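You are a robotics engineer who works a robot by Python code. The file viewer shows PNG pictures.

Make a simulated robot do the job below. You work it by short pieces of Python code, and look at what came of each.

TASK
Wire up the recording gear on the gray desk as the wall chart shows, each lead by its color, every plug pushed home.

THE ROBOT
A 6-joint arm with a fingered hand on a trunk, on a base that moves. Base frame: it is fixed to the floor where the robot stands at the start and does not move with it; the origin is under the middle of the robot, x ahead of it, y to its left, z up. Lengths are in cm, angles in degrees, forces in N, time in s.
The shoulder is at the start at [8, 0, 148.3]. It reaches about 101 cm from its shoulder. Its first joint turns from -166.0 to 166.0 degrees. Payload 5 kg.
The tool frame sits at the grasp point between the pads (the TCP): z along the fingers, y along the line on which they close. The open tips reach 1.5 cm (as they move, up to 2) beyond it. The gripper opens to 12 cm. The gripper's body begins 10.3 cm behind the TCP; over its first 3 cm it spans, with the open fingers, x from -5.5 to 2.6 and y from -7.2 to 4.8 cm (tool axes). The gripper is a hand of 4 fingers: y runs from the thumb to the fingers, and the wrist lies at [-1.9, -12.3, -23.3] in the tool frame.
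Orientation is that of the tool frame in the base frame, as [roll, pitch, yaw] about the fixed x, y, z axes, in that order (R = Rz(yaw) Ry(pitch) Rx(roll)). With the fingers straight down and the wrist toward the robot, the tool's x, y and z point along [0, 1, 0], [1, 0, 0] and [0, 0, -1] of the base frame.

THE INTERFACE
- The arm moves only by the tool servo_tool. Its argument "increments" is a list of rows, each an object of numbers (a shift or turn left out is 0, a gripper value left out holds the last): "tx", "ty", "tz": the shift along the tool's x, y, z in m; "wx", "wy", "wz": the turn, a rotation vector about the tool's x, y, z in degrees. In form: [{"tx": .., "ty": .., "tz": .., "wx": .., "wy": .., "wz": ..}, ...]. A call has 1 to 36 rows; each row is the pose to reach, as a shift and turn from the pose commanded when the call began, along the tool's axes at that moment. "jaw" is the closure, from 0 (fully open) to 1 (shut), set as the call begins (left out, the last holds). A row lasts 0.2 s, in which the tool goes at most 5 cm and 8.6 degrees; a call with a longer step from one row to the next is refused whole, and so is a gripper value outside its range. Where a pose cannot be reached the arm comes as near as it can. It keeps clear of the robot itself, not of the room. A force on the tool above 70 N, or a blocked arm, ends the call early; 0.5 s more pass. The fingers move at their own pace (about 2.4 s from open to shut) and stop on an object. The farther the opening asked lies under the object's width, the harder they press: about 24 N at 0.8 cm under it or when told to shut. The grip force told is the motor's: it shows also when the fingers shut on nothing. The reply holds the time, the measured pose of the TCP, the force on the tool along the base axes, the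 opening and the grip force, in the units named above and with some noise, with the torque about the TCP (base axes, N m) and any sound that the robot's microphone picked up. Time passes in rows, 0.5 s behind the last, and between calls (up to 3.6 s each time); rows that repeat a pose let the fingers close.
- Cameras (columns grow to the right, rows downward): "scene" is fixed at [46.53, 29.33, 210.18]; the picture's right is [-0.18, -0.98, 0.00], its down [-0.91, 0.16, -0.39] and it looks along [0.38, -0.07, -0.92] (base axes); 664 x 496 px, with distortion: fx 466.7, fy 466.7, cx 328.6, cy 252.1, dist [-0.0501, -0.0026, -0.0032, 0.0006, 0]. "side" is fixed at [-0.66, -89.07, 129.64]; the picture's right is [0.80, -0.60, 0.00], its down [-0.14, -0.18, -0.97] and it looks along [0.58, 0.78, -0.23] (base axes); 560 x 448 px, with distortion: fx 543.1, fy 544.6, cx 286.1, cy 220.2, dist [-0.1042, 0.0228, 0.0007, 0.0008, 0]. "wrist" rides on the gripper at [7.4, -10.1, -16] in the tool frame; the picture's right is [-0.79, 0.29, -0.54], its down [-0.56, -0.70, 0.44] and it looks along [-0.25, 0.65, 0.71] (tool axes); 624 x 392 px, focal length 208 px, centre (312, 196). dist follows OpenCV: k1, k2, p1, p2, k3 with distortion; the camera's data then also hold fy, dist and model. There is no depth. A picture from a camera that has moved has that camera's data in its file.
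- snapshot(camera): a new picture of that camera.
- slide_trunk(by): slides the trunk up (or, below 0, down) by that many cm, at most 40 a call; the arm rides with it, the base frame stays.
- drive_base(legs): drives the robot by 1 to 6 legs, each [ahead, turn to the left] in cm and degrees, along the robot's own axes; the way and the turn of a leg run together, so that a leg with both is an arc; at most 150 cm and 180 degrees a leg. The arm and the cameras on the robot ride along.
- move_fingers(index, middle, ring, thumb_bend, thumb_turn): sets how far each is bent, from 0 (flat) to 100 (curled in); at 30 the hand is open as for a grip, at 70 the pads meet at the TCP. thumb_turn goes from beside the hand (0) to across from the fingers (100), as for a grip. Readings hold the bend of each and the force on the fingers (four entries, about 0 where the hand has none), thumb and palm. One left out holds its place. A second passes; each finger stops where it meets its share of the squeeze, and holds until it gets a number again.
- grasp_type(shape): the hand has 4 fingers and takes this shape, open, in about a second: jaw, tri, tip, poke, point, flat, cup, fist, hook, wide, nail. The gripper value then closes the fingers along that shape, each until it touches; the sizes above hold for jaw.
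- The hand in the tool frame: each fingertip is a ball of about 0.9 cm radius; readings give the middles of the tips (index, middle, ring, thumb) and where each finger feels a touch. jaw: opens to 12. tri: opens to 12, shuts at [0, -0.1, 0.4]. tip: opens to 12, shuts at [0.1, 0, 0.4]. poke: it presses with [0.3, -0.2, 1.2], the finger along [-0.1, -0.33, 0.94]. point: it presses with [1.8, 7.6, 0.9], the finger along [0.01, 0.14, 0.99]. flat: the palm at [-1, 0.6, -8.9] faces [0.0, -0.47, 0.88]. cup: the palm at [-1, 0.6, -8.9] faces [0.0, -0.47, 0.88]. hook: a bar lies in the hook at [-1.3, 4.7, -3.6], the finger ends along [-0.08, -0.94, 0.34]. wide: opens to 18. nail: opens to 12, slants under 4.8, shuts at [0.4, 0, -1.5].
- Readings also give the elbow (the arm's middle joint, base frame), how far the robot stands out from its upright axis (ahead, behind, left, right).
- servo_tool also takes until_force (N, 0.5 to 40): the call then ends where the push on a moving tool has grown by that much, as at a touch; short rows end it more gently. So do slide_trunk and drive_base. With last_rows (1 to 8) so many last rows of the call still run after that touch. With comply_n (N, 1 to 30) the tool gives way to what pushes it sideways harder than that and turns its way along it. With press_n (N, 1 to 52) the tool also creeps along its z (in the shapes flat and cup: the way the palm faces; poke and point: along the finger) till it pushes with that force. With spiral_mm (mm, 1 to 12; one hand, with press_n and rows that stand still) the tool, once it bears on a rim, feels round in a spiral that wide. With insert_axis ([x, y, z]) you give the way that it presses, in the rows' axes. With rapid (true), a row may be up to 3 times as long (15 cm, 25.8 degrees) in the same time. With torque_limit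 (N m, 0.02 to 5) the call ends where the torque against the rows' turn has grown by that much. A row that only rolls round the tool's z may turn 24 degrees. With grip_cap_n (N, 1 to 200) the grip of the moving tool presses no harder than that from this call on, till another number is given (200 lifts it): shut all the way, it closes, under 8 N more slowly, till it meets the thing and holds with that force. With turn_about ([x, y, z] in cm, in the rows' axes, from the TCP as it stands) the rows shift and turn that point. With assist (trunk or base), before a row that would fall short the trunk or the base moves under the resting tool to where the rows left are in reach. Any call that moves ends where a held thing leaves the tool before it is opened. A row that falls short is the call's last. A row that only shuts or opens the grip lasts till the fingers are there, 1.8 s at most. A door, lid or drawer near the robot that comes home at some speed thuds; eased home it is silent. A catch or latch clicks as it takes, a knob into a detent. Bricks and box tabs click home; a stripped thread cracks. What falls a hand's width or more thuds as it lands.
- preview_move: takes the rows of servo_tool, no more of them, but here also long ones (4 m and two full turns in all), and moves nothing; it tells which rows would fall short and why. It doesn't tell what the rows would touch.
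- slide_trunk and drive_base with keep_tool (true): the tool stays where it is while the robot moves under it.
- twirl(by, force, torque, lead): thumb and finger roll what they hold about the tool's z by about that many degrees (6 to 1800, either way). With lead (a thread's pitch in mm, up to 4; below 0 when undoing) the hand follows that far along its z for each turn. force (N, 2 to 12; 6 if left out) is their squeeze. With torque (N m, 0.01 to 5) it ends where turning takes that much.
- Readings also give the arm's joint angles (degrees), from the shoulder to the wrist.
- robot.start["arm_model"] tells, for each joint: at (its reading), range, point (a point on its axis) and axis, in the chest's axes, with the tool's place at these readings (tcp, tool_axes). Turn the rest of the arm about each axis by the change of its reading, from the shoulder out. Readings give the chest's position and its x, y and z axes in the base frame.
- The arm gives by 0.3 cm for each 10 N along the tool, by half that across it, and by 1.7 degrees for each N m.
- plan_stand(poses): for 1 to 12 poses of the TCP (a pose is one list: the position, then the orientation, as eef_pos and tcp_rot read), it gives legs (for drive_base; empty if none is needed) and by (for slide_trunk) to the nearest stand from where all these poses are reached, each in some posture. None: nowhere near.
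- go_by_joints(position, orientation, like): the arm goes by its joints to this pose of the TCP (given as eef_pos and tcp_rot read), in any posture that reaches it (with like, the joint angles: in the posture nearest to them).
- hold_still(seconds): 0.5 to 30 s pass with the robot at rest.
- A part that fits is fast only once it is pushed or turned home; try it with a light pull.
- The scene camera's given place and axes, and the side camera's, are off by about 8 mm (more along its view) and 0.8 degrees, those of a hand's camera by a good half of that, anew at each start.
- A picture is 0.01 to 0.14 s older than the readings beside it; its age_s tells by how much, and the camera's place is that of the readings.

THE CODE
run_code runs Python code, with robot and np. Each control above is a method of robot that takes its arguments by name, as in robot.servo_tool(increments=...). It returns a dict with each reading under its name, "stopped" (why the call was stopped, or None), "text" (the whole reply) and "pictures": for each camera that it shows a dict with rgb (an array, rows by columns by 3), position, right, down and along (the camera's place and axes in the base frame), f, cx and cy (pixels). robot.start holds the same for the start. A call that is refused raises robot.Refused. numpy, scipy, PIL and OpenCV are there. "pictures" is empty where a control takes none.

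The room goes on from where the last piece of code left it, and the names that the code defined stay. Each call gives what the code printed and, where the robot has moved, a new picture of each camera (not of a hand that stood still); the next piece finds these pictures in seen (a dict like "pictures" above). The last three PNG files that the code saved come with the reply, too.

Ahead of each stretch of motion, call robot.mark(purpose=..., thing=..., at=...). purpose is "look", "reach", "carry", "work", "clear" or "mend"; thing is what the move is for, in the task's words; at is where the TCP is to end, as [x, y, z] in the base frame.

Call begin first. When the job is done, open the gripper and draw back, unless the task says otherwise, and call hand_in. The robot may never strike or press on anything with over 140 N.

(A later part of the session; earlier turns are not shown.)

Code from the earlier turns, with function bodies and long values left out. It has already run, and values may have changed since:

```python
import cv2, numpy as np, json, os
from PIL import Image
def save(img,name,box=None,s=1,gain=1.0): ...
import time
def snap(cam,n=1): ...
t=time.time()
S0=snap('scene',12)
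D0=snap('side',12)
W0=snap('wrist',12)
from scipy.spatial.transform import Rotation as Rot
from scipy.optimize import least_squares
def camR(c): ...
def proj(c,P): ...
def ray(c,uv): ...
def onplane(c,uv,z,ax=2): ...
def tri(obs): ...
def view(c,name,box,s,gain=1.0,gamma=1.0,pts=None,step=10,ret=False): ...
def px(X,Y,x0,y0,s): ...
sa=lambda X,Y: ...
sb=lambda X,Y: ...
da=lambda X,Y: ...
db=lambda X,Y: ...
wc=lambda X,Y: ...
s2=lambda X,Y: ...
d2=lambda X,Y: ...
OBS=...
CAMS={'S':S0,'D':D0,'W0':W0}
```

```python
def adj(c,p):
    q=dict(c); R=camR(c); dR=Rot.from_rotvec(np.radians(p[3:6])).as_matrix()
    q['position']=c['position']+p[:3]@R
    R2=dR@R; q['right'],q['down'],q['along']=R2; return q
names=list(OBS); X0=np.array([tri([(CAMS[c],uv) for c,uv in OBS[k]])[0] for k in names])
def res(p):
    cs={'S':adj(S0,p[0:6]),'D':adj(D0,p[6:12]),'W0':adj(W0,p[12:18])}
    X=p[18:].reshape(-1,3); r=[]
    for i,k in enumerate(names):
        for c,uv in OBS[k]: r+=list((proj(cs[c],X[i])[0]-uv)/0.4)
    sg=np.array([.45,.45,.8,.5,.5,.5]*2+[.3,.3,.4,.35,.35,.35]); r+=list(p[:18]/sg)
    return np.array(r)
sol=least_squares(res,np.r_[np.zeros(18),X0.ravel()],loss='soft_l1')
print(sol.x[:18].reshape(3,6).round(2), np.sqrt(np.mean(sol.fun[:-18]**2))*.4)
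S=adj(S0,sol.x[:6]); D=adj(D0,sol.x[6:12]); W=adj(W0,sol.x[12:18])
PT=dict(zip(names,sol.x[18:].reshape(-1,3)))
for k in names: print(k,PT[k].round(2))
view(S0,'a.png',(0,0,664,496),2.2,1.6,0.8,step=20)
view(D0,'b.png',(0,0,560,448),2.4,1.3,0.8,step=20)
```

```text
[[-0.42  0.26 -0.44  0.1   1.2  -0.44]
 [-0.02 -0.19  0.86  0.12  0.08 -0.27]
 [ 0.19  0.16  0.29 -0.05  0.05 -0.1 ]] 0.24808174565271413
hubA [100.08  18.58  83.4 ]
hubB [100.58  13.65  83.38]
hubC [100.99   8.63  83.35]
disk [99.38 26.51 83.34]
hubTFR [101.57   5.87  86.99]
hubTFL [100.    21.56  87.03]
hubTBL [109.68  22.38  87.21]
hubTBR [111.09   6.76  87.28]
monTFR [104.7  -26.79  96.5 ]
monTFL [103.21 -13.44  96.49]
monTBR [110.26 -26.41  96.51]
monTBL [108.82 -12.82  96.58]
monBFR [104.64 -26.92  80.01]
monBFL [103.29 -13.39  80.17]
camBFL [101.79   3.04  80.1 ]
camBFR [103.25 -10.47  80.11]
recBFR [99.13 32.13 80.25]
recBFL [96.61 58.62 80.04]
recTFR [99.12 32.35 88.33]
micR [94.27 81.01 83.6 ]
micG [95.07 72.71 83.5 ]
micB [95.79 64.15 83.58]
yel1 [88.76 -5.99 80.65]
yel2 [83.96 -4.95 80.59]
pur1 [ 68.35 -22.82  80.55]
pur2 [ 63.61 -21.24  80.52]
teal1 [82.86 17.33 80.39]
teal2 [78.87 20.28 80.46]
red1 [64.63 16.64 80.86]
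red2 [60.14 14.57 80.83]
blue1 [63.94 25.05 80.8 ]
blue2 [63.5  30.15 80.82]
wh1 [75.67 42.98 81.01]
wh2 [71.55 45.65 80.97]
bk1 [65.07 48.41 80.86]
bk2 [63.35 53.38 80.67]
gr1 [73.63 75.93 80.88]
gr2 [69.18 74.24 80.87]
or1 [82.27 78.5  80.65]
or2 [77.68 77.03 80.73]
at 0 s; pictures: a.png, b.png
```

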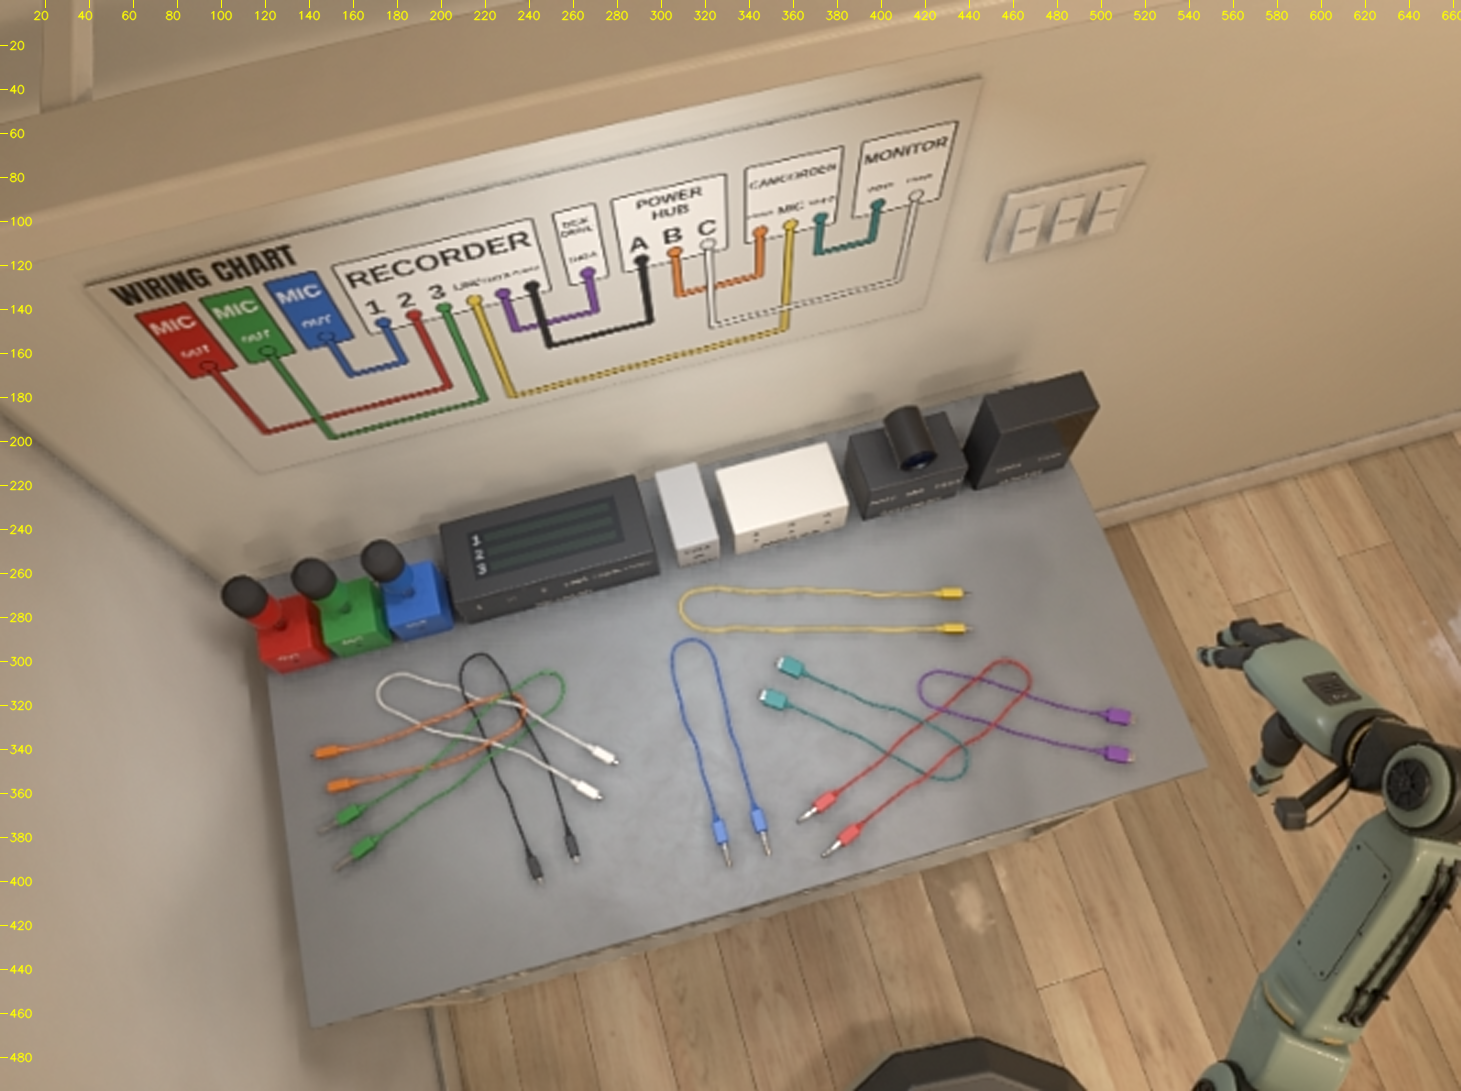

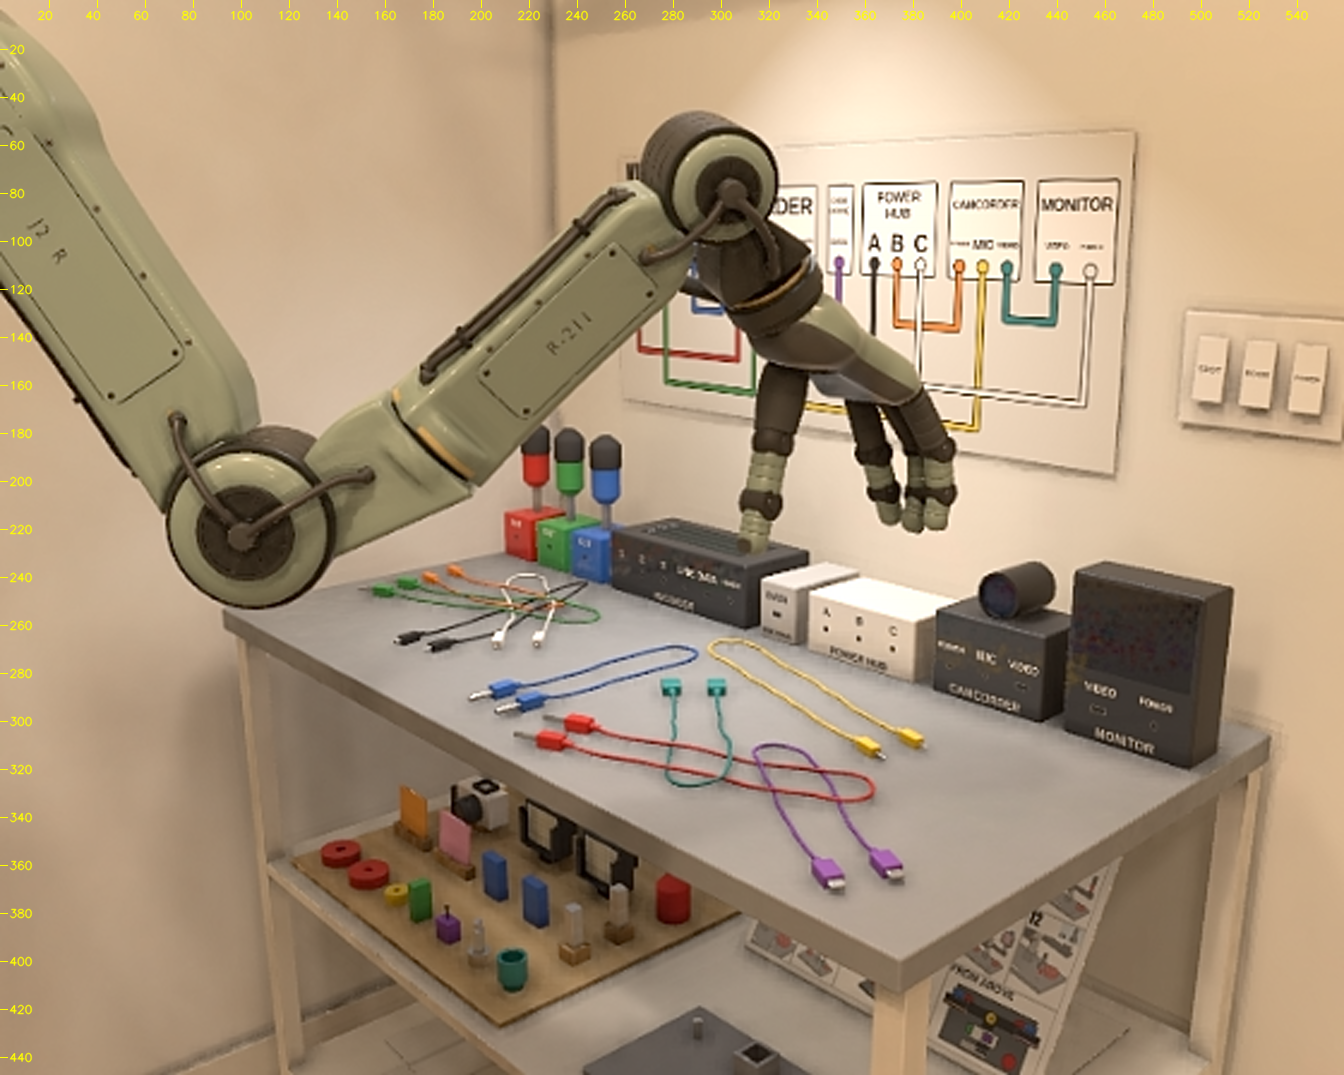

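```python
s3=lambda X,Y:px(X,Y,0,0,2.2); d3=lambda X,Y:px(X,Y,0,0,2.4)
print('FL',tri([(S,s3(312,1027)),(D,d3(222,610))]))
print('FR',tri([(S,s3(1207,767)),(D,d3(903,962))]))
print('BR',onplane(D,d3(1270,735),80))
print('chart TR',tri([(S,s3(982,76)),(D,d3(1136,130))]))
print('chart BR',tri([(S,s3(922,308)),(D,d3(1116,474))]))
print('switch',tri([(S,s3(1146,163)),(D,d3(1343,317))]),tri([(S,s3(988,262)),(D,d3(1180,425))]))
print('left wall foot',onplane(S,[s3(452,1060),s3(440,1010)],0),onplane(S,[s3(437,1060),s3(430,1010)],9))
print('back wall foot',onplane(S,[s3(1110,530),s3(1450,430)],0))
# room corner : vertical line
for uv in [s3(5,418),s3(210,575)]:
    for z in (80,100,120,140): print('corner',z,onplane(S,uv,z).round(1),onplane(D,d3(553,250),110,0).round(1))
for z in (15,25,35): print('base',z,onplane(S,[s3(975,1037),s3(890,1053),s3(1060,1070),s3(855,1090)],z).round(1))
print('mic tops',tri([(S,s3(244,596)),(D,d3(536,441))]),tri([(S,s3(382,561)),(D,d3(606,450))]))
print('lens front',tri([(S,sb(765,297)[1]),(D,db(645,247)[1])]))
print('cam TFR',tri([(S,sb(897,310)[1]),(D,db(790,380)[1])]))
print('wristcam',tri([(S,s3(1290,812)),(D,d3(690,280))]))
for u,v in [(600,110),(200,205),(1000,25)]:
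    print(onplane(S,s3(u,v),110,0))
```

```text
FL (array([49.22752129, 82.04319782, 79.83120715]), [array([-0.1,  0.4]), array([ 0.3, -0. ])])
FR (array([ 60.14622652, -32.52523577,  79.4273891 ]), [array([ 0.2, -0.5]), array([-0.9,  0.3])])
BR [[118.46222688 -27.40563621  80.        ]]
chart TR (array([119.12773829,  -6.34084128, 139.24235282]), [array([ 0.3, -0.4]), array([-0.3,  0.2])])
chart BR (array([119.17291419,  -6.25472741, 103.19443288]), [array([ 0.3, -0.5]), array([-0.5,  0.3])])
switch (array([120.72190513, -29.41217184, 121.63415521]), [array([-0.4,  0.5]), array([ 0.5, -0.4])]) (array([119.70689275, -13.48862313, 109.49957524]), [array([-0.1,  0.2]), array([ 0.2, -0.1])])
left wall foot [[41.14634188 87.52432168  0.        ]
 [50.3665168  89.01217992  0.        ]] [[41.79913289 87.76557992  9.        ]
 [50.48761876 88.31571712  9.        ]]
back wall foot [[ 123.13998476  -67.0884419     0.        ]
 [ 132.53906336 -155.1159402     0.        ]]
corner 80 [[142.7 127.2  80. ]] [[110.   94.3 125.7]]
corner 100 [[127.9 112.2 100. ]] [[110.   94.3 125.7]]
corner 120 [[113.1  97.3 120. ]] [[110.   94.3 125.7]]
corner 140 [[ 98.3  82.4 140. ]] [[110.   94.3 125.7]]
corner 80 [[110.5  94.4  80. ]] [[110.   94.3 125.7]]
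corner 100 [[100.6  84.5 100. ]] [[110.   94.3 125.7]]
corner 120 [[ 90.8  74.6 120. ]] [[110.   94.3 125.7]]
corner 140 [[ 80.9  64.7 140. ]] [[110.   94.3 125.7]]
base 15 [[ 29.3  -7.2  15. ]
 [ 29.5   7.9  15. ]
 [ 21.3 -20.3  15. ]
 [ 24.8  15.2  15. ]]
base 25 [[ 30.2  -5.3  25. ]
 [ 30.4   9.   25. ]
 [ 22.6 -17.7  25. ]
 [ 25.9  15.9  25. ]]
base 35 [[ 31.   -3.4  35. ]
 [ 31.2  10.2  35. ]
 [ 23.9 -15.2  35. ]
 [ 27.   16.7  35. ]]
mic tops (array([98.32987142, 81.45346555, 97.62487478]), [array([ 0.1, -0.3]), array([-0.2,  0. ])]) (array([99.58270687, 64.2873394 , 98.36788795]), [array([ 0.3, -0.7]), array([-0.6,  0.2])])
lens front (array([103.75562636,  -3.52858457,  91.83290856]), [array([ 0.2, -0.3]), array([-0.3,  0.2])])
cam TFR (array([103.12362447, -10.35771103,  89.0808748 ]), [array([ 0., -0.]), array([-0.,  0.])])
wristcam (array([ 51.54035817, -17.23275835, 125.43244459]), [array([ 3.6, -8.1]), array([-9.4,  3.5])])
[[110.          29.59108634 150.39614385]]
[[110.          62.58822145 147.42869337]]
[[110.          -2.21448987 152.97259349]]
at 0 s; pictures: none, as the robot has not moved
```

```python
AM=robot.start['arm_model']
JP=np.array(AM['point']); JA=np.array(AM['axis']); Q0=np.array(AM['at']); QR=np.array(AM['range'])
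ACT=[0,1,3,4,5,6]
for i in ACT: JA[i]/=np.linalg.norm(JA[i])
TCP0=np.array(AM['tcp']); TR0=np.array(AM['tool_axes']).T
u,s_,vt=np.linalg.svd(TR0); TR0=u@vt
def rodr(a,th):
    K=np.array([[0,-a[2],a[1]],[a[2],0,-a[0]],[-a[1],a[0],0]]); return np.eye(3)+np.sin(th)*K+(1-np.cos(th))*K@K
def fk(q):
    R=np.eye(3); t=np.zeros(3); pts=[]; axs=[]
    for i in range(7):
        pts.append(R@JP[i]+t); axs.append(R@JA[i])
        if i==2: continue
        Ri=rodr(JA[i],np.radians(q[i]-Q0[i])); ti=JP[i]-Ri@JP[i]
        t=R@ti+t; R=R@Ri
    return R@TCP0+t,R@TR0,np.array(pts),np.array(axs)
def ik(p,R,q,it=60):
    q=np.array(q,float)
    for k in range(it):
        pc,Rc,pts,axs=fk(q)
        e=np.r_[p-pc,20*Rot.from_matrix(R@Rc.T).as_rotvec()]
        if np.linalg.norm(e)<1e-3: break
        J=np.array([np.r_[np.cross(axs[i],pc-pts[i]),20*axs[i]] for i in ACT]).T
        dq=J.T@np.linalg.solve(J@J.T+0.3*np.eye(6),e); m=np.abs(dq).max()
        if m>.4: dq*=.4/m
        q[ACT]+=np.degrees(dq); q=np.clip(q,QR[:,0],QR[:,1])
    return q,np.linalg.norm(e)
z=np.zeros(7); p,R,pts,axs=fk(z); print(p.round(2)); print(R.round(3)); print(pts.round(2)); print(axs.round(3))
TH=np.radians(5.45); RD=Rot.from_euler('z',TH).as_matrix()
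toD=lambda P:np.array(P)@RD; toB=lambda P:np.array(P)@RD.T
for k in ['hubA','hubB','hubC','disk','micR','micG','micB','monBFR','monBFL','camBFL','camBFR','recBFR','recBFL']: print(k,toD(PT[k]).round(2))
view(S,'a.png',(135,290,295,405),9,1.5,0.8)
view(S,'b.png',(300,260,525,400),6.5,1.5,0.8)
```

```text
[   3.79    1.94 -100.69]
[[-0.     0.799 -0.602]
 [ 1.    -0.    -0.   ]
 [-0.    -0.602 -0.799]]
[[ 7.990e+00  1.000e-02  1.051e+01]
 [ 7.990e+00  1.000e-02  1.000e-02]
 [ 7.980e+00  1.000e-02 -1.220e+01]
 [ 1.186e+01  0.000e+00 -4.070e+01]
 [ 8.000e+00  1.000e-02 -5.157e+01]
 [ 8.000e+00  0.000e+00 -7.469e+01]
 [ 8.000e+00 -0.000e+00 -8.168e+01]]
[[ 0. -0. -1.]
 [ 0. -1.  0.]
 [ 0.  0.  0.]
 [ 0. -1.  0.]
 [ 0. -0. -1.]
 [ 0. -1.  0.]
 [ 0. -0. -1.]]
hubA [101.39   8.99  83.4 ]
hubB [101.42   4.04  83.38]
hubC [101.35  -1.    83.35]
disk [101.45  16.95  83.34]
micR [101.53  71.69  83.6 ]
micG [101.55  63.36  83.5 ]
micB [101.45  54.77  83.58]
monBFR [101.61 -36.73  80.01]
monBFL [101.55 -23.14  80.17]
camBFL [101.62  -6.64  80.1 ]
camBFR [101.79 -20.23  80.11]
recBFR [101.74  22.57  80.25]
recBFL [101.74  49.18  80.04]
at 0 s; pictures: a.png, b.png
```

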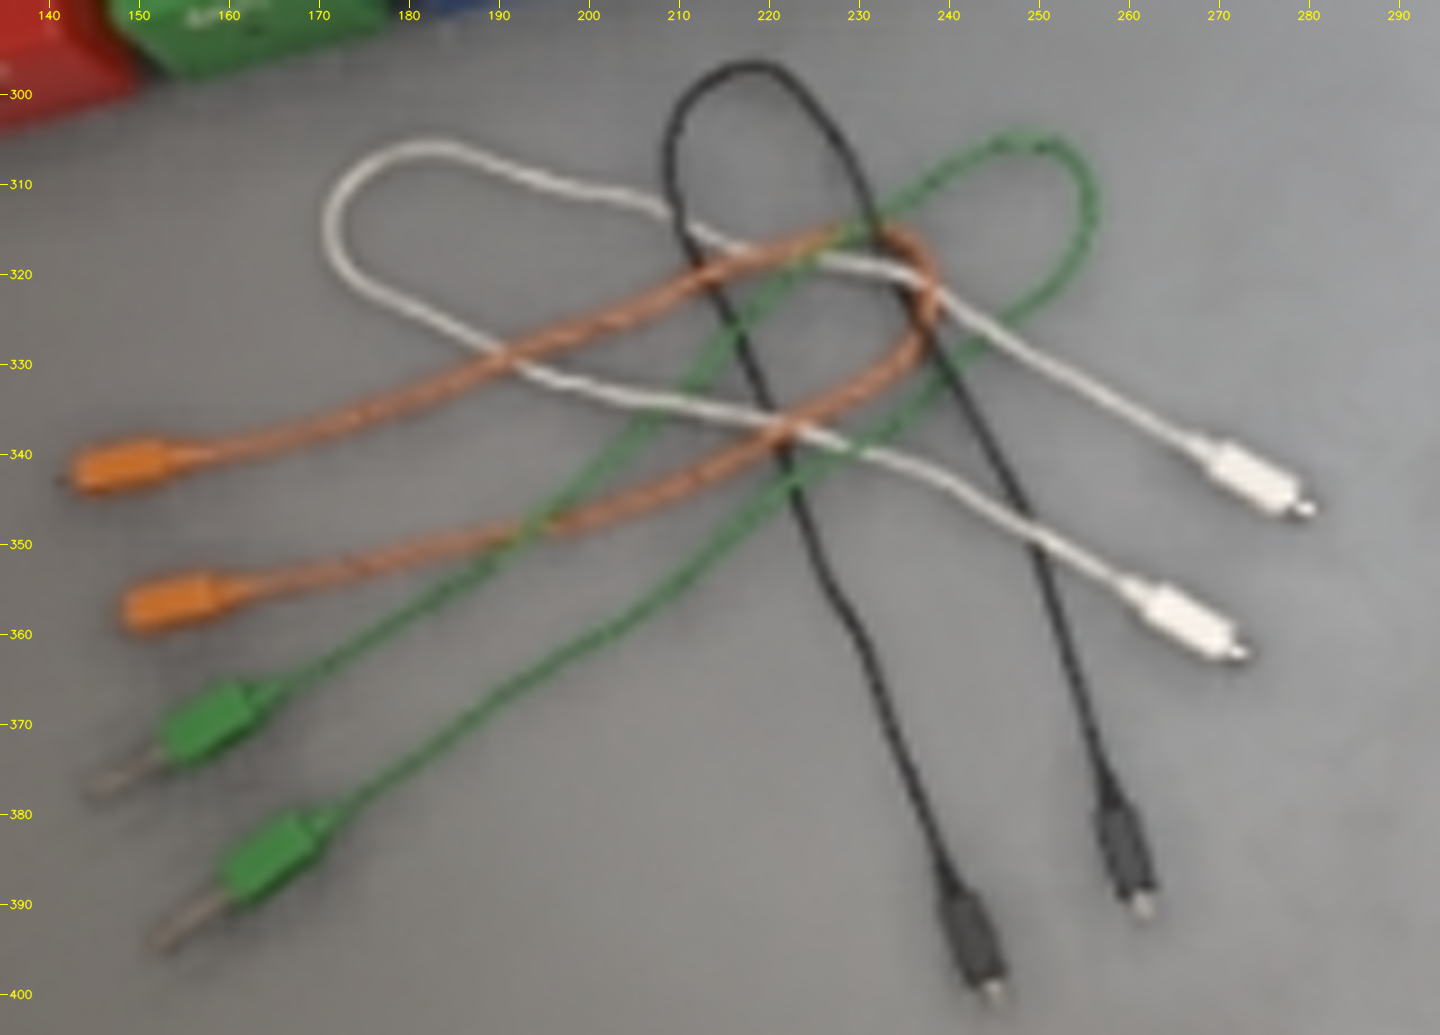

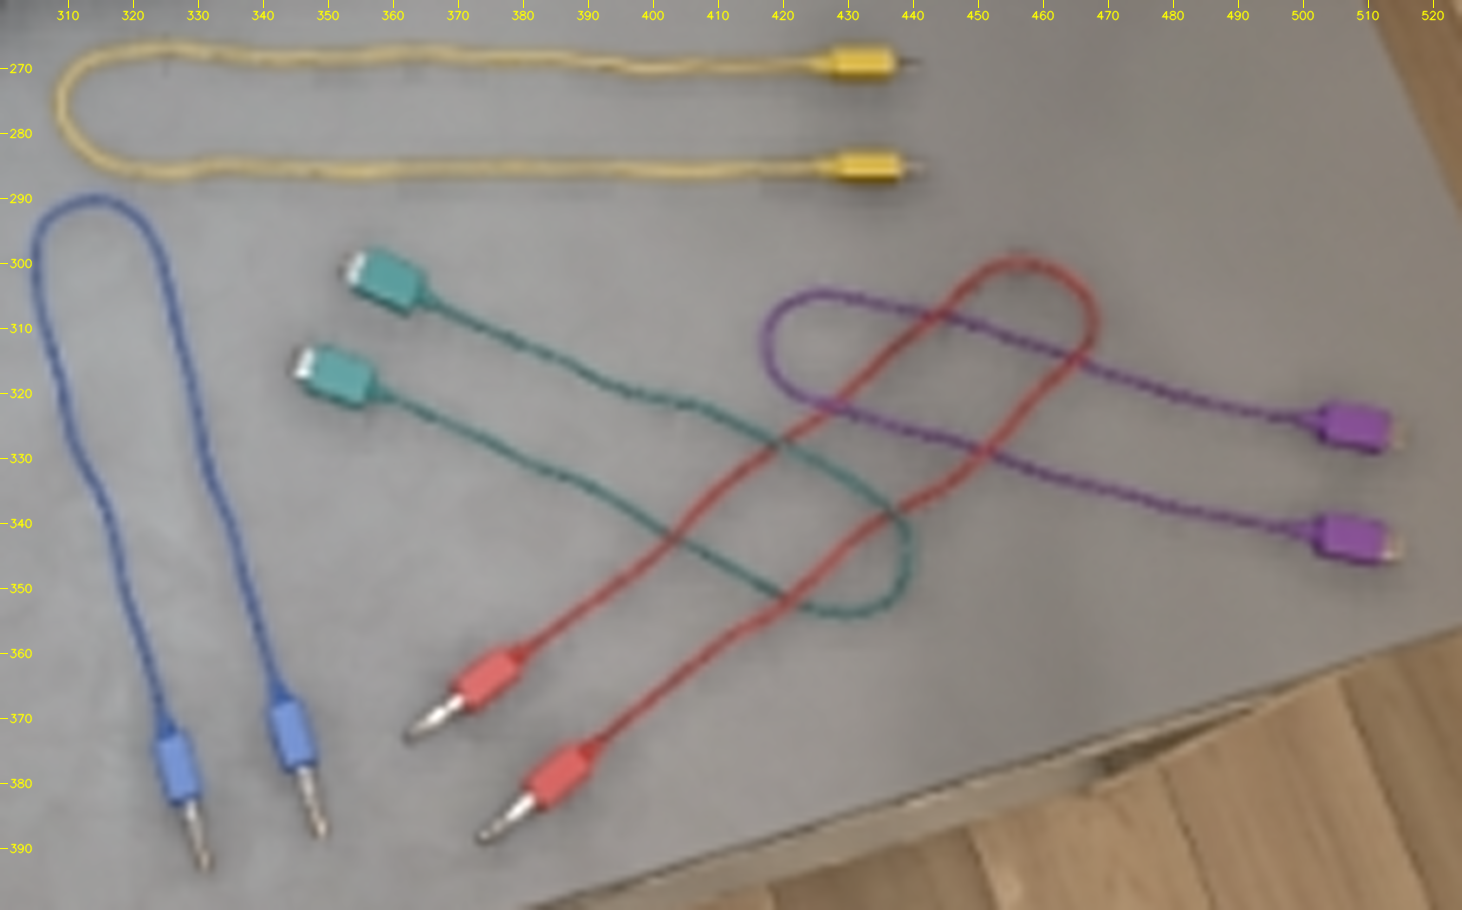

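```python
def rectify(c,a,b0,b1,z0,z1,ppc=40):
    bs=np.arange(b0,b1,-1/ppc); zs=np.arange(z1,z0,-1/ppc); B,Z=np.meshgrid(bs,zs)
    uv=proj(c,toB(np.c_[np.full(B.size,a),B.ravel(),Z.ravel()])).astype(np.float32)
    return cv2.remap(c['rgb'].astype(np.float32),uv[:,0].reshape(B.shape),uv[:,1].reshape(B.shape),cv2.INTER_CUBIC)
def rectview(c,a,b0,b1,z0,z1,ppc=40,lo=20,hi=110,marks=()):
    im=rectify(c,a,b0,b1,z0,z1,ppc); im=np.ascontiguousarray(np.clip((im-lo)/(hi-lo)*255,0,255).astype(np.uint8))
    for b in range(int(np.floor(b0)),int(b1),-1):
        x=int((b0-b)*ppc); cv2.line(im,(x,0),(x,6),(255,255,0),1)
        if b%2==0: cv2.putText(im,str(b),(x-10,18),0,.4,(255,255,0),1,cv2.LINE_AA)
    for z in range(int(np.ceil(z0)),int(z1)+1):
        y=int((z1-z)*ppc); cv2.line(im,(0,y),(6,y),(255,255,0),1); cv2.putText(im,str(z),(8,y+4),0,.4,(255,255,0),1,cv2.LINE_AA)
    for b,z in marks: cv2.drawMarker(im,(int((b0-b)*ppc),int((z1-z)*ppc)),(0,255,255),cv2.MARKER_CROSS,7,1)
    return im
i1=rectview(D,101.5,52,14,79,89,40,15,70); i2=rectview(D,101.5,0,-38,79,89,40,15,70); i3=rectview(W,101.5,0,-38,79,89,40,10,70)
Image.fromarray(np.vstack([i1,i2,i3])).save('a.png')
```

```text
at 0 s; pictures: a.png
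```

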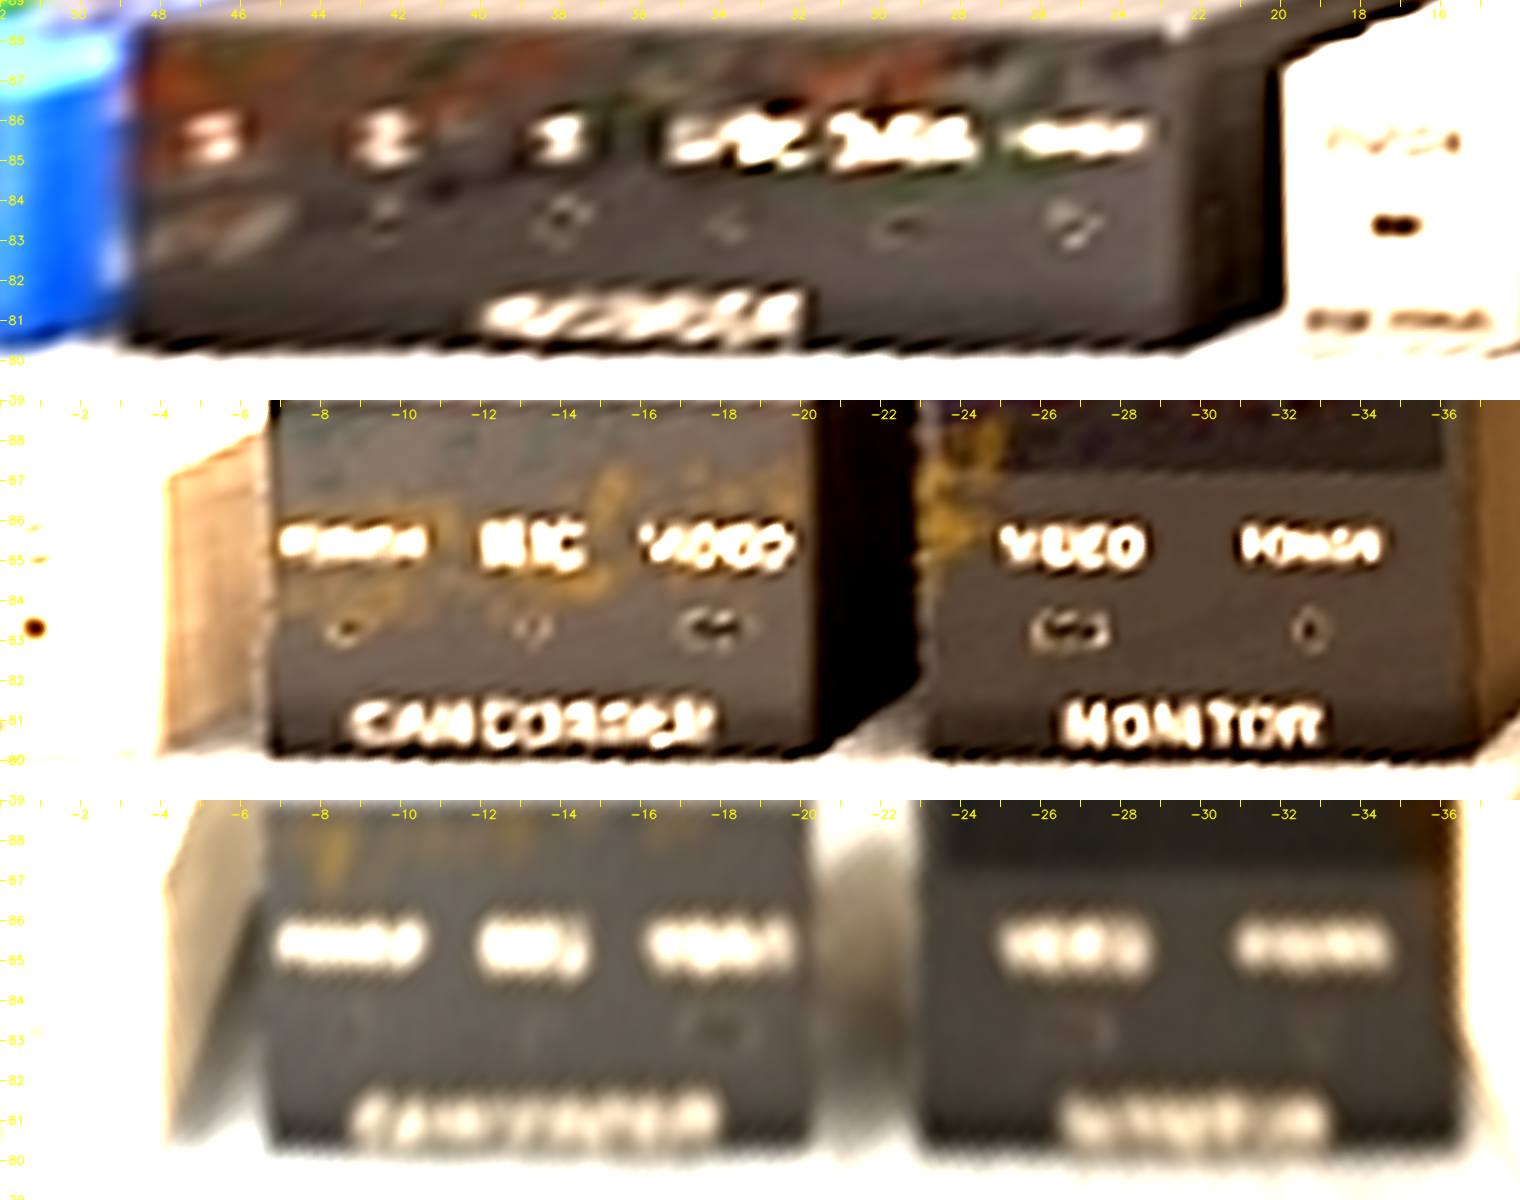

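```python
SOCK={'micR':71.7,'micG':63.35,'micB':54.8,'rec1':46.6,'rec2':42.3,'rec3':38.0,'recL':33.75,'recD':29.5,'recP':25.15,'disk':17.0,'hubA':9.0,'hubB':4.04,'hubC':-0.97,'camP':-8.7,'camM':-13.3,'camV':-17.85,'monV':-26.8,'monP':-32.75}
sA=lambda X,Y:px(X,Y,135,290,9); sB=lambda X,Y:px(X,Y,300,260,6.5)
ENDS={'or1':(sA(200,457),sA(60,479)),'or2':(sA(250,588),sA(112,614)),'gr1':(sA(280,682),sA(85,800)),'gr2':(sA(340,815),sA(155,945)),
'wh1':(sA(1190,440),sA(1315,512)),'wh2':(sA(1125,585),sA(1250,656)),'bk1':(sA(1103,770),sA(1146,915)),'bk2':(sA(945,865),sA(997,1005)),
'yel1':(sB(810,65),sB(918,62)),'yel2':(sB(815,167),sB(925,167)),'teal1':(sB(440,305),sB(346,265)),'teal2':(sB(395,399),sB(296,362)),
'pur1':(sB(1295,419),sB(1402,434)),'pur2':(sB(1290,529),sB(1402,546)),'red1':(sB(535,645),sB(405,740)),'red2':(sB(605,742),sB(477,841)),
'blue1':(sB(278,680),sB(323,838)),'blue2':(sB(165,712),sB(207,870))}
PL={}
for k,(u0,u1) in ENDS.items():
    A,B=toD(onplane(S,[u0,u1],80.6)); h=np.degrees(np.arctan2(*(B-A)[1::-1])); PL[k]=(toD(PT[k]),h); print(k,toD(PT[k]).round(1),round(h,1),np.linalg.norm(B-A).round(1))
def Rgrasp(h,tilt=0,roll=0):
    # desk frame; plug heading h along tool +x, hand leaned back by tilt, rolled about the plug
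    R=np.array([[1,0,0],[0,-1,0],[0,0,-1.]])
    return Rot.from_euler('z',h,degrees=True).as_matrix()@Rot.from_euler('x',roll,degrees=True).as_matrix()@Rot.from_euler('y',-tilt,degrees=True).as_matrix()@R
def chestT(st):  # st=(a,b,heading,z) in desk frame
    return np.array([st[0],st[1],st[3]]),Rot.from_euler('z',st[2],degrees=True).as_matrix()
def ikD(st,p,R,q):
    c,Rc=chestT(st); return ik(Rc.T@(np.array(p)-c),Rc.T@R,q)
def boxd(P,lo,hi):
    d=np.maximum(np.maximum(lo-P,P-hi),0); return np.linalg.norm(d,axis=-1)
OBST=[(np.array([56.8,-38,76.]),np.array([116,77,80.])),(np.array([118,-300,0.]),np.array([150,300,300.])),(np.array([-100,84,0.]),np.array([150,120,300.])),
(np.array([101.5,-37,80.]),np.array([107.5,-23,96.6])),(np.array([101.5,-20.3,80.]),np.array([111,-6.6,94.])),(np.array([101.5,-6.6,80.]),np.array([113,49.5,88.4])),(np.array([101.5,51,80.]),np.array([109,75.5,87])),(np.array([103,52.5,80.]),np.array([108,74,100]))]
def clear(st,q):
    c,Rc=chestT(st); p,R,pts,_=fk(q); pts=pts@Rc.T+c; R=Rc@R; p=Rc@p+c
    t=np.linspace(0,1,7)[:,None]
    P=np.vstack([pts[1]+(pts[3]-pts[1])*t,pts[3]+(pts[5]-pts[3])*t,pts[6][None],(p+R@[7.4,-10.1,-17])[None]])
    r=np.r_[[7.5]*7,7.5,6.5,5.5,5,5,5,6,4.5,2.8]
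    return min((boxd(P,lo,hi)-r).min() for lo,hi in OBST)
def evalpath(st,pk,h0,sock,tilt,roll=0,verbose=False):
    # from the socket pose backward to the pick pose
    pS=np.array([99.8,SOCK[sock],83.4]); q,e=ikD(st,pS,Rgrasp(0,tilt,roll),[0,60,0,40,60,-60,-60])
    best=None
    for seed in ([0,60,0,40,60,-60,-60],[0,60,0,40,-60,-60,60],[0,60,0,40,0,-60,90],[0,60,0,40,0,-60,-90]):
        q,e=ikD(st,pS,Rgrasp(0,tilt,roll),seed)
        if e<.05: best=q;break
    if best is None: return None
    qs=[best]; n=14
    for i in range(1,n+1):
        f=i/n; p=pS+(np.array(pk)-pS)*f+[0,0,5*np.sin(np.pi*f)]
        q,e=ikD(st,p,Rgrasp(h0*f,tilt,roll*(1-f)),qs[-1])
        if e>.05: return ('fail',round(f,2),q.round(0))
        qs.append(q)
    qs=np.array(qs); mg=np.minimum(qs-QR[:,0],QR[:,1]-qs)[:,ACT].min(0)
    return mg.round(0),round(min(clear(st,q) for q in qs),1),qs[0].round(0),qs[-1].round(0)
JOBS=[('teal1','camV'),('teal2','monV'),('yel1','camM'),('yel2','recL'),('pur1','disk'),('pur2','recD'),('wh1','monP'),('wh2','hubC'),('bk1','hubA'),('bk2','recP')]
for st in [(21,10,0,122),(21,10,0,130)]:
  for tilt in (15,):
    print(st,tilt)
    for k,sk in JOBS:
        p,h=PL[k]
        for hh in ([h] if abs(h)<70 else [h,h-360*np.sign(h)]):
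            print(' ',k,sk,round(hh),evalpath(st,p,hh,sk,tilt))
```

```text
or1 [89.3 70.3 80.7] 83.7 4.5
or2 [84.6 69.3 80.7] 85.5 4.4
gr1 [80.5 68.6 80.9] 107.2 6.8
gr2 [75.9 67.3 80.9] 111.1 6.6
wh1 [79.4 35.6 81. ] -135.1 4.6
wh2 [75.6 38.6 81. ] -134.4 4.5
bk1 [69.4 42.  80.9] -176.0 4.6
bk2 [68.1 47.1 80.7] -171.4 4.5
yel1 [ 87.8 -14.4  80.6] -104.5 4.9
yel2 [ 83.1 -12.9  80.6] -106.2 4.9
teal1 [84.1  9.4 80.4] 49.9 4.5
teal2 [80.4 12.7 80.5] 52.9 4.6
pur1 [ 65.9 -29.2  80.6] -114.7 4.6
pur2 [ 61.3 -27.2  80.5] -115.3 4.8
red1 [65.9 10.4 80.9] 109.5 6.9
red2 [61.3  8.8 80.8] 110.6 6.8
blue1 [66.  18.9 80.8] 179.8 6.8
blue2 [66.1 24.  80.8] 179.5 6.7
(21, 10, 0, 122) 15
  teal1 camV 50 (array([150.,  78.,  28., 132.,  15.,  97.]), np.float64(2.1), array([ 14.,  46.,   0.,  66., -32., -88.,  75.]), array([ -2.,  12.,   0., 119., -14., -94.,  41.]))
  teal2 monV 53 (array([143.,  73.,  22., 134.,  14., 100.]), np.float64(2.2), array([ 21.,  51.,   0.,  57., -30., -80.,  72.]), array([ -6.,   8.,   0., 125., -15., -96.,  41.]))
  yel1 camM -105 ('fail', 0.43, array([   8.,   56.,    0.,   52.,  -42., -115.,  116.]))
  yel1 camM 255 ('fail', 0.57, array([  31.,   70.,    0.,   22.,   38., -101.,  -78.]))
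  yel2 recL -106 ('fail', 0.21, array([ -24.,   58.,    0.,   45.,  -40., -115.,  127.]))
  yel2 recL 254 ('fail', 0.64, array([  18.,   51.,    0.,   60.,   43., -115.,  -67.]))
  pur1 disk -115 ('fail', 0.14, array([ -13.,   44.,    0.,   72.,  -44., -115.,  104.]))
  pur1 disk 245 ('fail', 0.57, array([  35.,   41.,    0.,   82.,   47., -115.,  -53.]))
  pur2 recD -115 ('fail', 0.14, array([ -23.,   49.,    0.,   63.,  -43., -115.,  115.]))
  pur2 recD 245 ('fail', 0.5, array([  26.,   29.,    0.,  104.,   43., -115.,  -28.]))
  wh1 monP -135 ('fail', 0.36, array([   3.,   52.,    0.,   59.,  -43., -115.,  119.]))
  wh1 monP 225 ('fail', 0.71, array([   8.,   40.,    0.,   81.,   46., -115.,  -50.]))
  wh2 hubC -134 ('fail', 0.21, array([ -11.,   49.,    0.,   65.,  -44., -115.,  113.]))
  wh2 hubC 226 ('fail', 0.79, array([  -7.,   39.,    0.,   82.,   46., -115.,  -51.]))
  bk1 hubA -176 ('fail', 0.14, array([ -16.,   50.,    0.,   60.,  -43., -115.,  117.]))
  bk1 hubA 184 (array([142.,  80.,  30., 119.,   0.,  80.]), np.float64(2.3), array([ -10.,   44.,    0.,   69.,  -40., -102.,   92.]), array([ -22.,   28.,    0.,   95.,   45., -115.,  -44.]))
  bk2 recP -171 ('fail', 0.14, array([ -27.,   62.,    0.,   35.,  -37., -115.,  135.]))
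  bk2 recP 189 (array([136.,  71.,  35., 120.,   3.,  64.]), np.float64(3.1), array([ -24.,   53.,    0.,   52.,  -41., -104.,  108.]), array([ -28.,   31.,    0.,   90.,   44., -112.,  -45.]))
(21, 10, 0, 130) 15
  teal1 camV 50 (array([150.,  73.,  36., 131.,  26.,  91.]), np.float64(4.9), array([ 14.,  43.,   0.,  57., -33., -79.,  81.]), array([ -2.,   7.,   0., 111., -15., -81.,  44.]))
  teal2 monV 53 (array([143.,  68.,  30., 133.,  26.,  94.]), np.float64(4.9), array([ 21.,  49.,   0.,  46., -31., -70.,  78.]), array([ -6.,   2.,   0., 117., -15., -82.,  45.]))
  yel1 camM -105 ('fail', 0.64, array([  10.,   72.,    0.,    2.,  -30., -100.,  154.]))
  yel1 camM 255 ('fail', 0.57, array([  31.,   59.,    0.,   33.,   37., -100.,  -78.]))
  yel2 recL -106 None
  yel2 recL 254 None
  pur1 disk -115 ('fail', 0.29, array([  -8.,   39.,    0.,   71.,  -42., -115.,  117.]))
  pur1 disk 245 ('fail', 0.57, array([  34.,   36.,    0.,   76.,   43., -115.,  -61.]))
  pur2 recD -115 ('fail', 0.21, array([ -20.,   43.,    0.,   62.,  -40., -115.,  124.]))
  pur2 recD 245 ('fail', 0.57, array([  30.,   28.,    0.,   90.,   45., -115.,  -53.]))
  wh1 monP -135 ('fail', 0.43, array([   0.,   51.,    0.,   48.,  -36., -115.,  140.]))
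  wh1 monP 225 ('fail', 0.86, array([  -5.,   42.,    0.,   60.,   39., -115.,  -79.]))
  wh2 hubC -134 ('fail', 0.29, array([ -13.,   48.,    0.,   53.,  -38., -115.,  133.]))
  wh2 hubC 226 ('fail', 0.93, array([ -17.,   42.,    0.,   58.,   38., -115.,  -85.]))
  bk1 hubA -176 ('fail', 0.21, array([ -17.,   52.,    0.,   44.,  -35., -115.,  140.]))
  bk1 hubA 184 (array([142.,  81.,  36., 122.,   9.,  72.]), np.float64(9.0), array([-10.,  41.,   0.,  61., -39., -94., 100.]), array([ -22.,   24.,    0.,   87.,   42., -106.,  -53.]))
  bk2 recP -171 ('fail', 0.14, array([-27.,  72.,   0.,   2., -32., -96., 150.]))
  bk2 recP 189 (array([136.,  72.,  38., 123.,  11.,  56.]), np.float64(9.7), array([-24.,  52.,   0.,  40., -40., -94., 116.]), array([ -28.,   27.,    0.,   82.,   41., -104.,  -53.]))
at 0 s; pictures: none, as the robot has not moved
```

```python
robot.mark(purpose='reach',thing='teal lead, first plug',at=[82.9,17.3,82.0])
r=robot.grasp_type(shape='nail'); print(r['text'])
D1=snap('side',4); W1=snap('wrist',4); S1=snap('scene',4)
view(D1,'a.png',(270,100,430,245),7,1.4,0.8)
view(S1,'b.png',(530,265,664,400),7,1.8,0.8)
```

```text
time_s: 0.9
eef_pos: [60.79, -22.91, 109.34]
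tcp_rot: [-180.0, 0.0, 90.0]
ft_force: [-0.7, 0.7, 0.3]
wrist_torque: [0.03, 0.0, -0.03]
gripper_width: 11.59
gripper_force: 0.0
shape: nail
bend: [32.0, 90.0, 94.0, 30.0, 97.0]
finger forces: [0.0, 0.1, 0.1, 0.0, 0.1, 0.0]
fingertips: [[0.01, 6.31, 0.55], [-1.23, -0.44, -5.08], [-3.29, -0.81, -6.32], [0.0, -7.02, 0.27]]
joint angles: [31.6, 23.6, 0.0, 108.9, 18.6, -99.3, -23.0]
elbow: [24.65, -10.49, 112.49]
trunk travel left (down, up): [-76.2, 7.8]
robot x, y, heading: [0.07, 0.28, 0.2]
stands out: [68.4, 29.6, 33.8, 33.8]
chest position: [-0.03, -0.02, 148.34]
chest axes: [[1.0, 0.0, 0.0], [0.0, 1.0, 0.0001], [0.0, -0.0001, 1.0]]
at 1 s; pictures: scene, wrist, side, a.png, b.png
```

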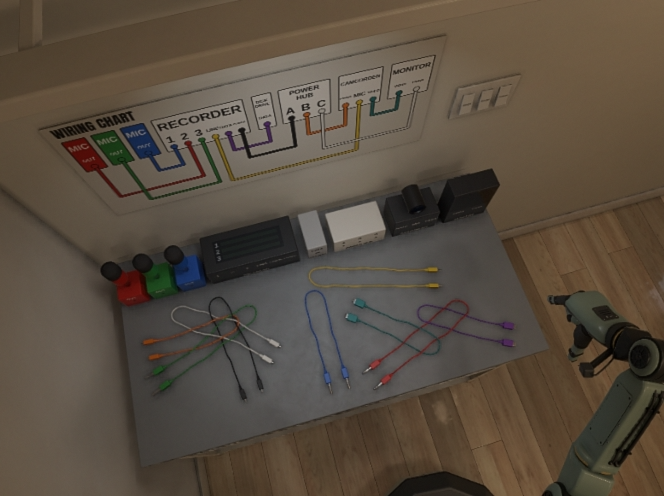

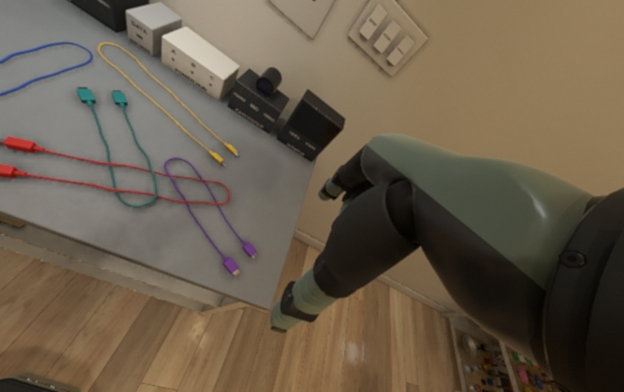

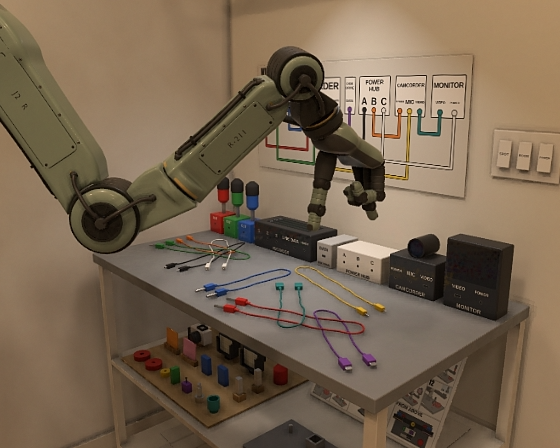

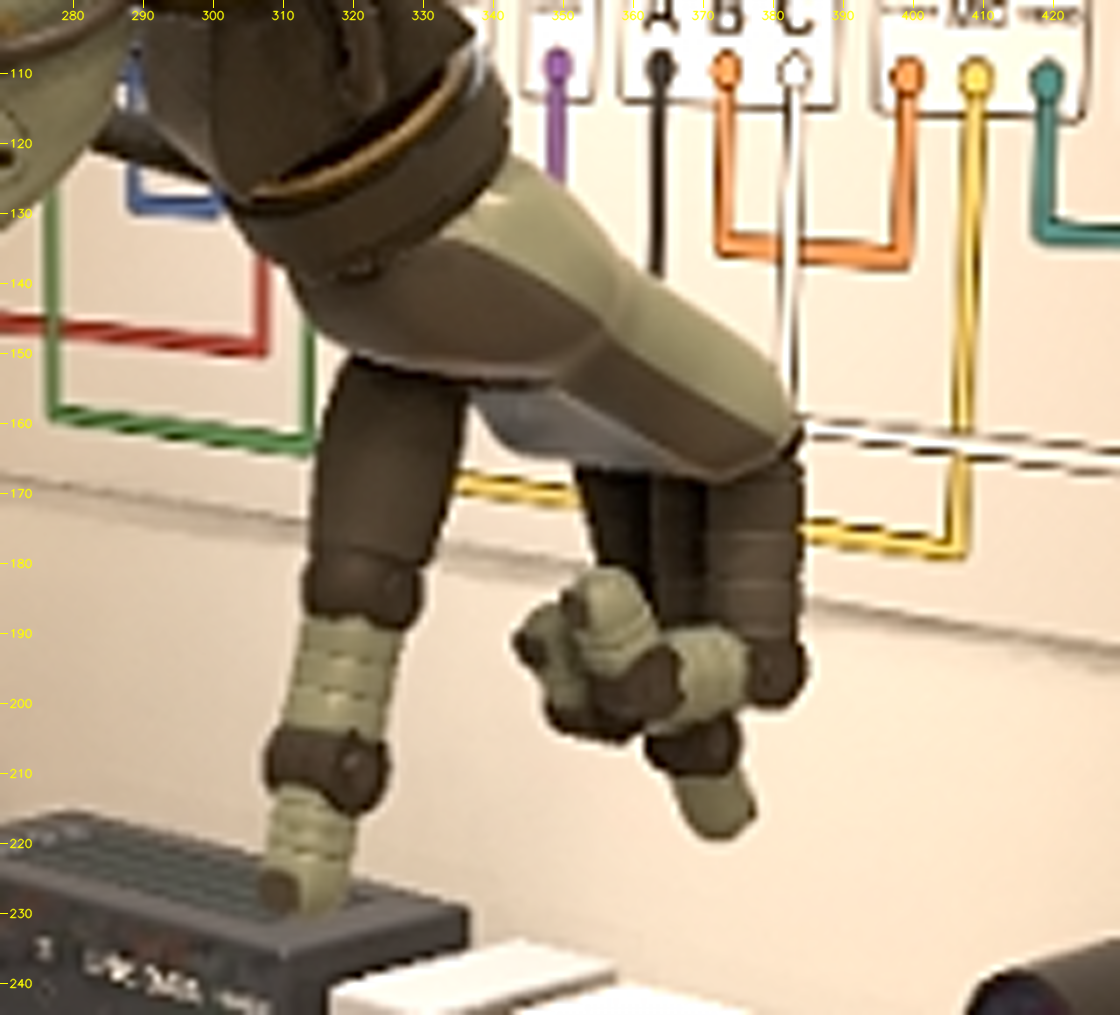

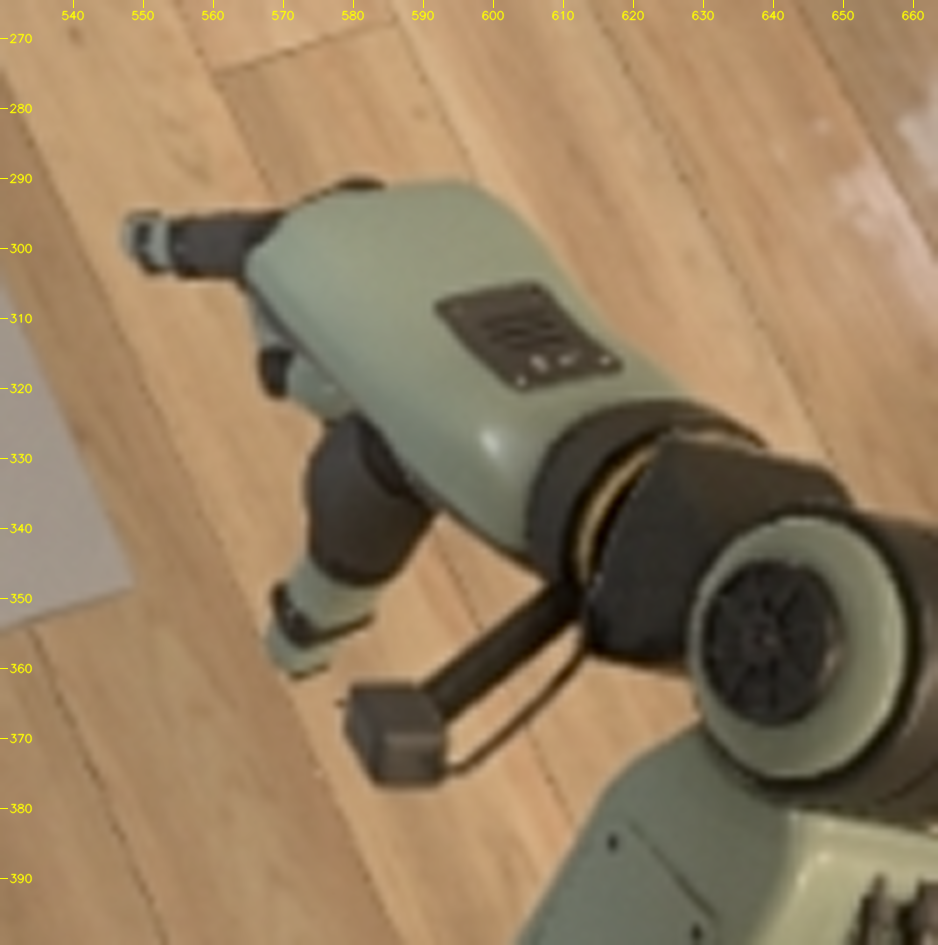

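```python
print('shelf corner',toD(onplane(D,d3(270,865),0,0)))
def onplaneD(c,uv,val,ax):
    d=toD(ray(c,uv)); o=toD(c['position']); t=(val-o[ax])/d[:,ax]; return o+d*t[:,None]
for a in (57.5,59,61): print(a,onplaneD(D,[d3(270,865),d3(270,882),d3(490,1035),d3(240,640),d3(285,1070),d3(875,995)],a,0).round(1).tolist())
im1=view(W0,'',(0,300,260,392),5,2.0,0.7,ret=True); im2=view(S0,'',(330,400,590,496),5,2.0,0.7,ret=True)
Image.fromarray(np.vstack([im1,im2])).save('a.png')
ims=[view(D0,'',b,14,1.3,.9,ret=True,step=5) for b in [(330,345,385,380),(350,298,395,322),(270,276,310,296)]]
ims+=[view(D0,'',b,14,1.3,.9,ret=True,step=5) for b in [(190,278,255,316)]]
H=np.zeros((1030,1500,3),np.uint8)
H[:490,:770]=ims[0]; H[:336,800:1430]=ims[1]; H[360:640,920:1480]=ims[2]; H[495:1027,:910]=ims[3]
Image.fromarray(H).save('b.png')
```

```text
shelf corner [[ -8.34711788 -87.48832202 129.38870676]]
57.5 [[57.5, 71.0, 44.3], [57.5, 71.6, 41.4], [57.5, 16.7, 45.3], [57.5, 73.8, 76.2], [57.5, 73.6, 9.7], [57.5, -35.4, 75.2]]
59 [[59.0, 74.6, 42.3], [59.0, 75.2, 39.4], [59.0, 19.1, 43.4], [59.0, 77.4, 75.0], [59.0, 77.3, 7.0], [59.0, -34.2, 74.0]]
61 [[61.0, 79.4, 39.8], [61.0, 80.0, 36.7], [61.0, 22.3, 40.8], [61.0, 82.3, 73.4], [61.0, 82.2, 3.3], [61.0, -32.6, 72.3]]
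at 1 s; pictures: a.png, b.png
```

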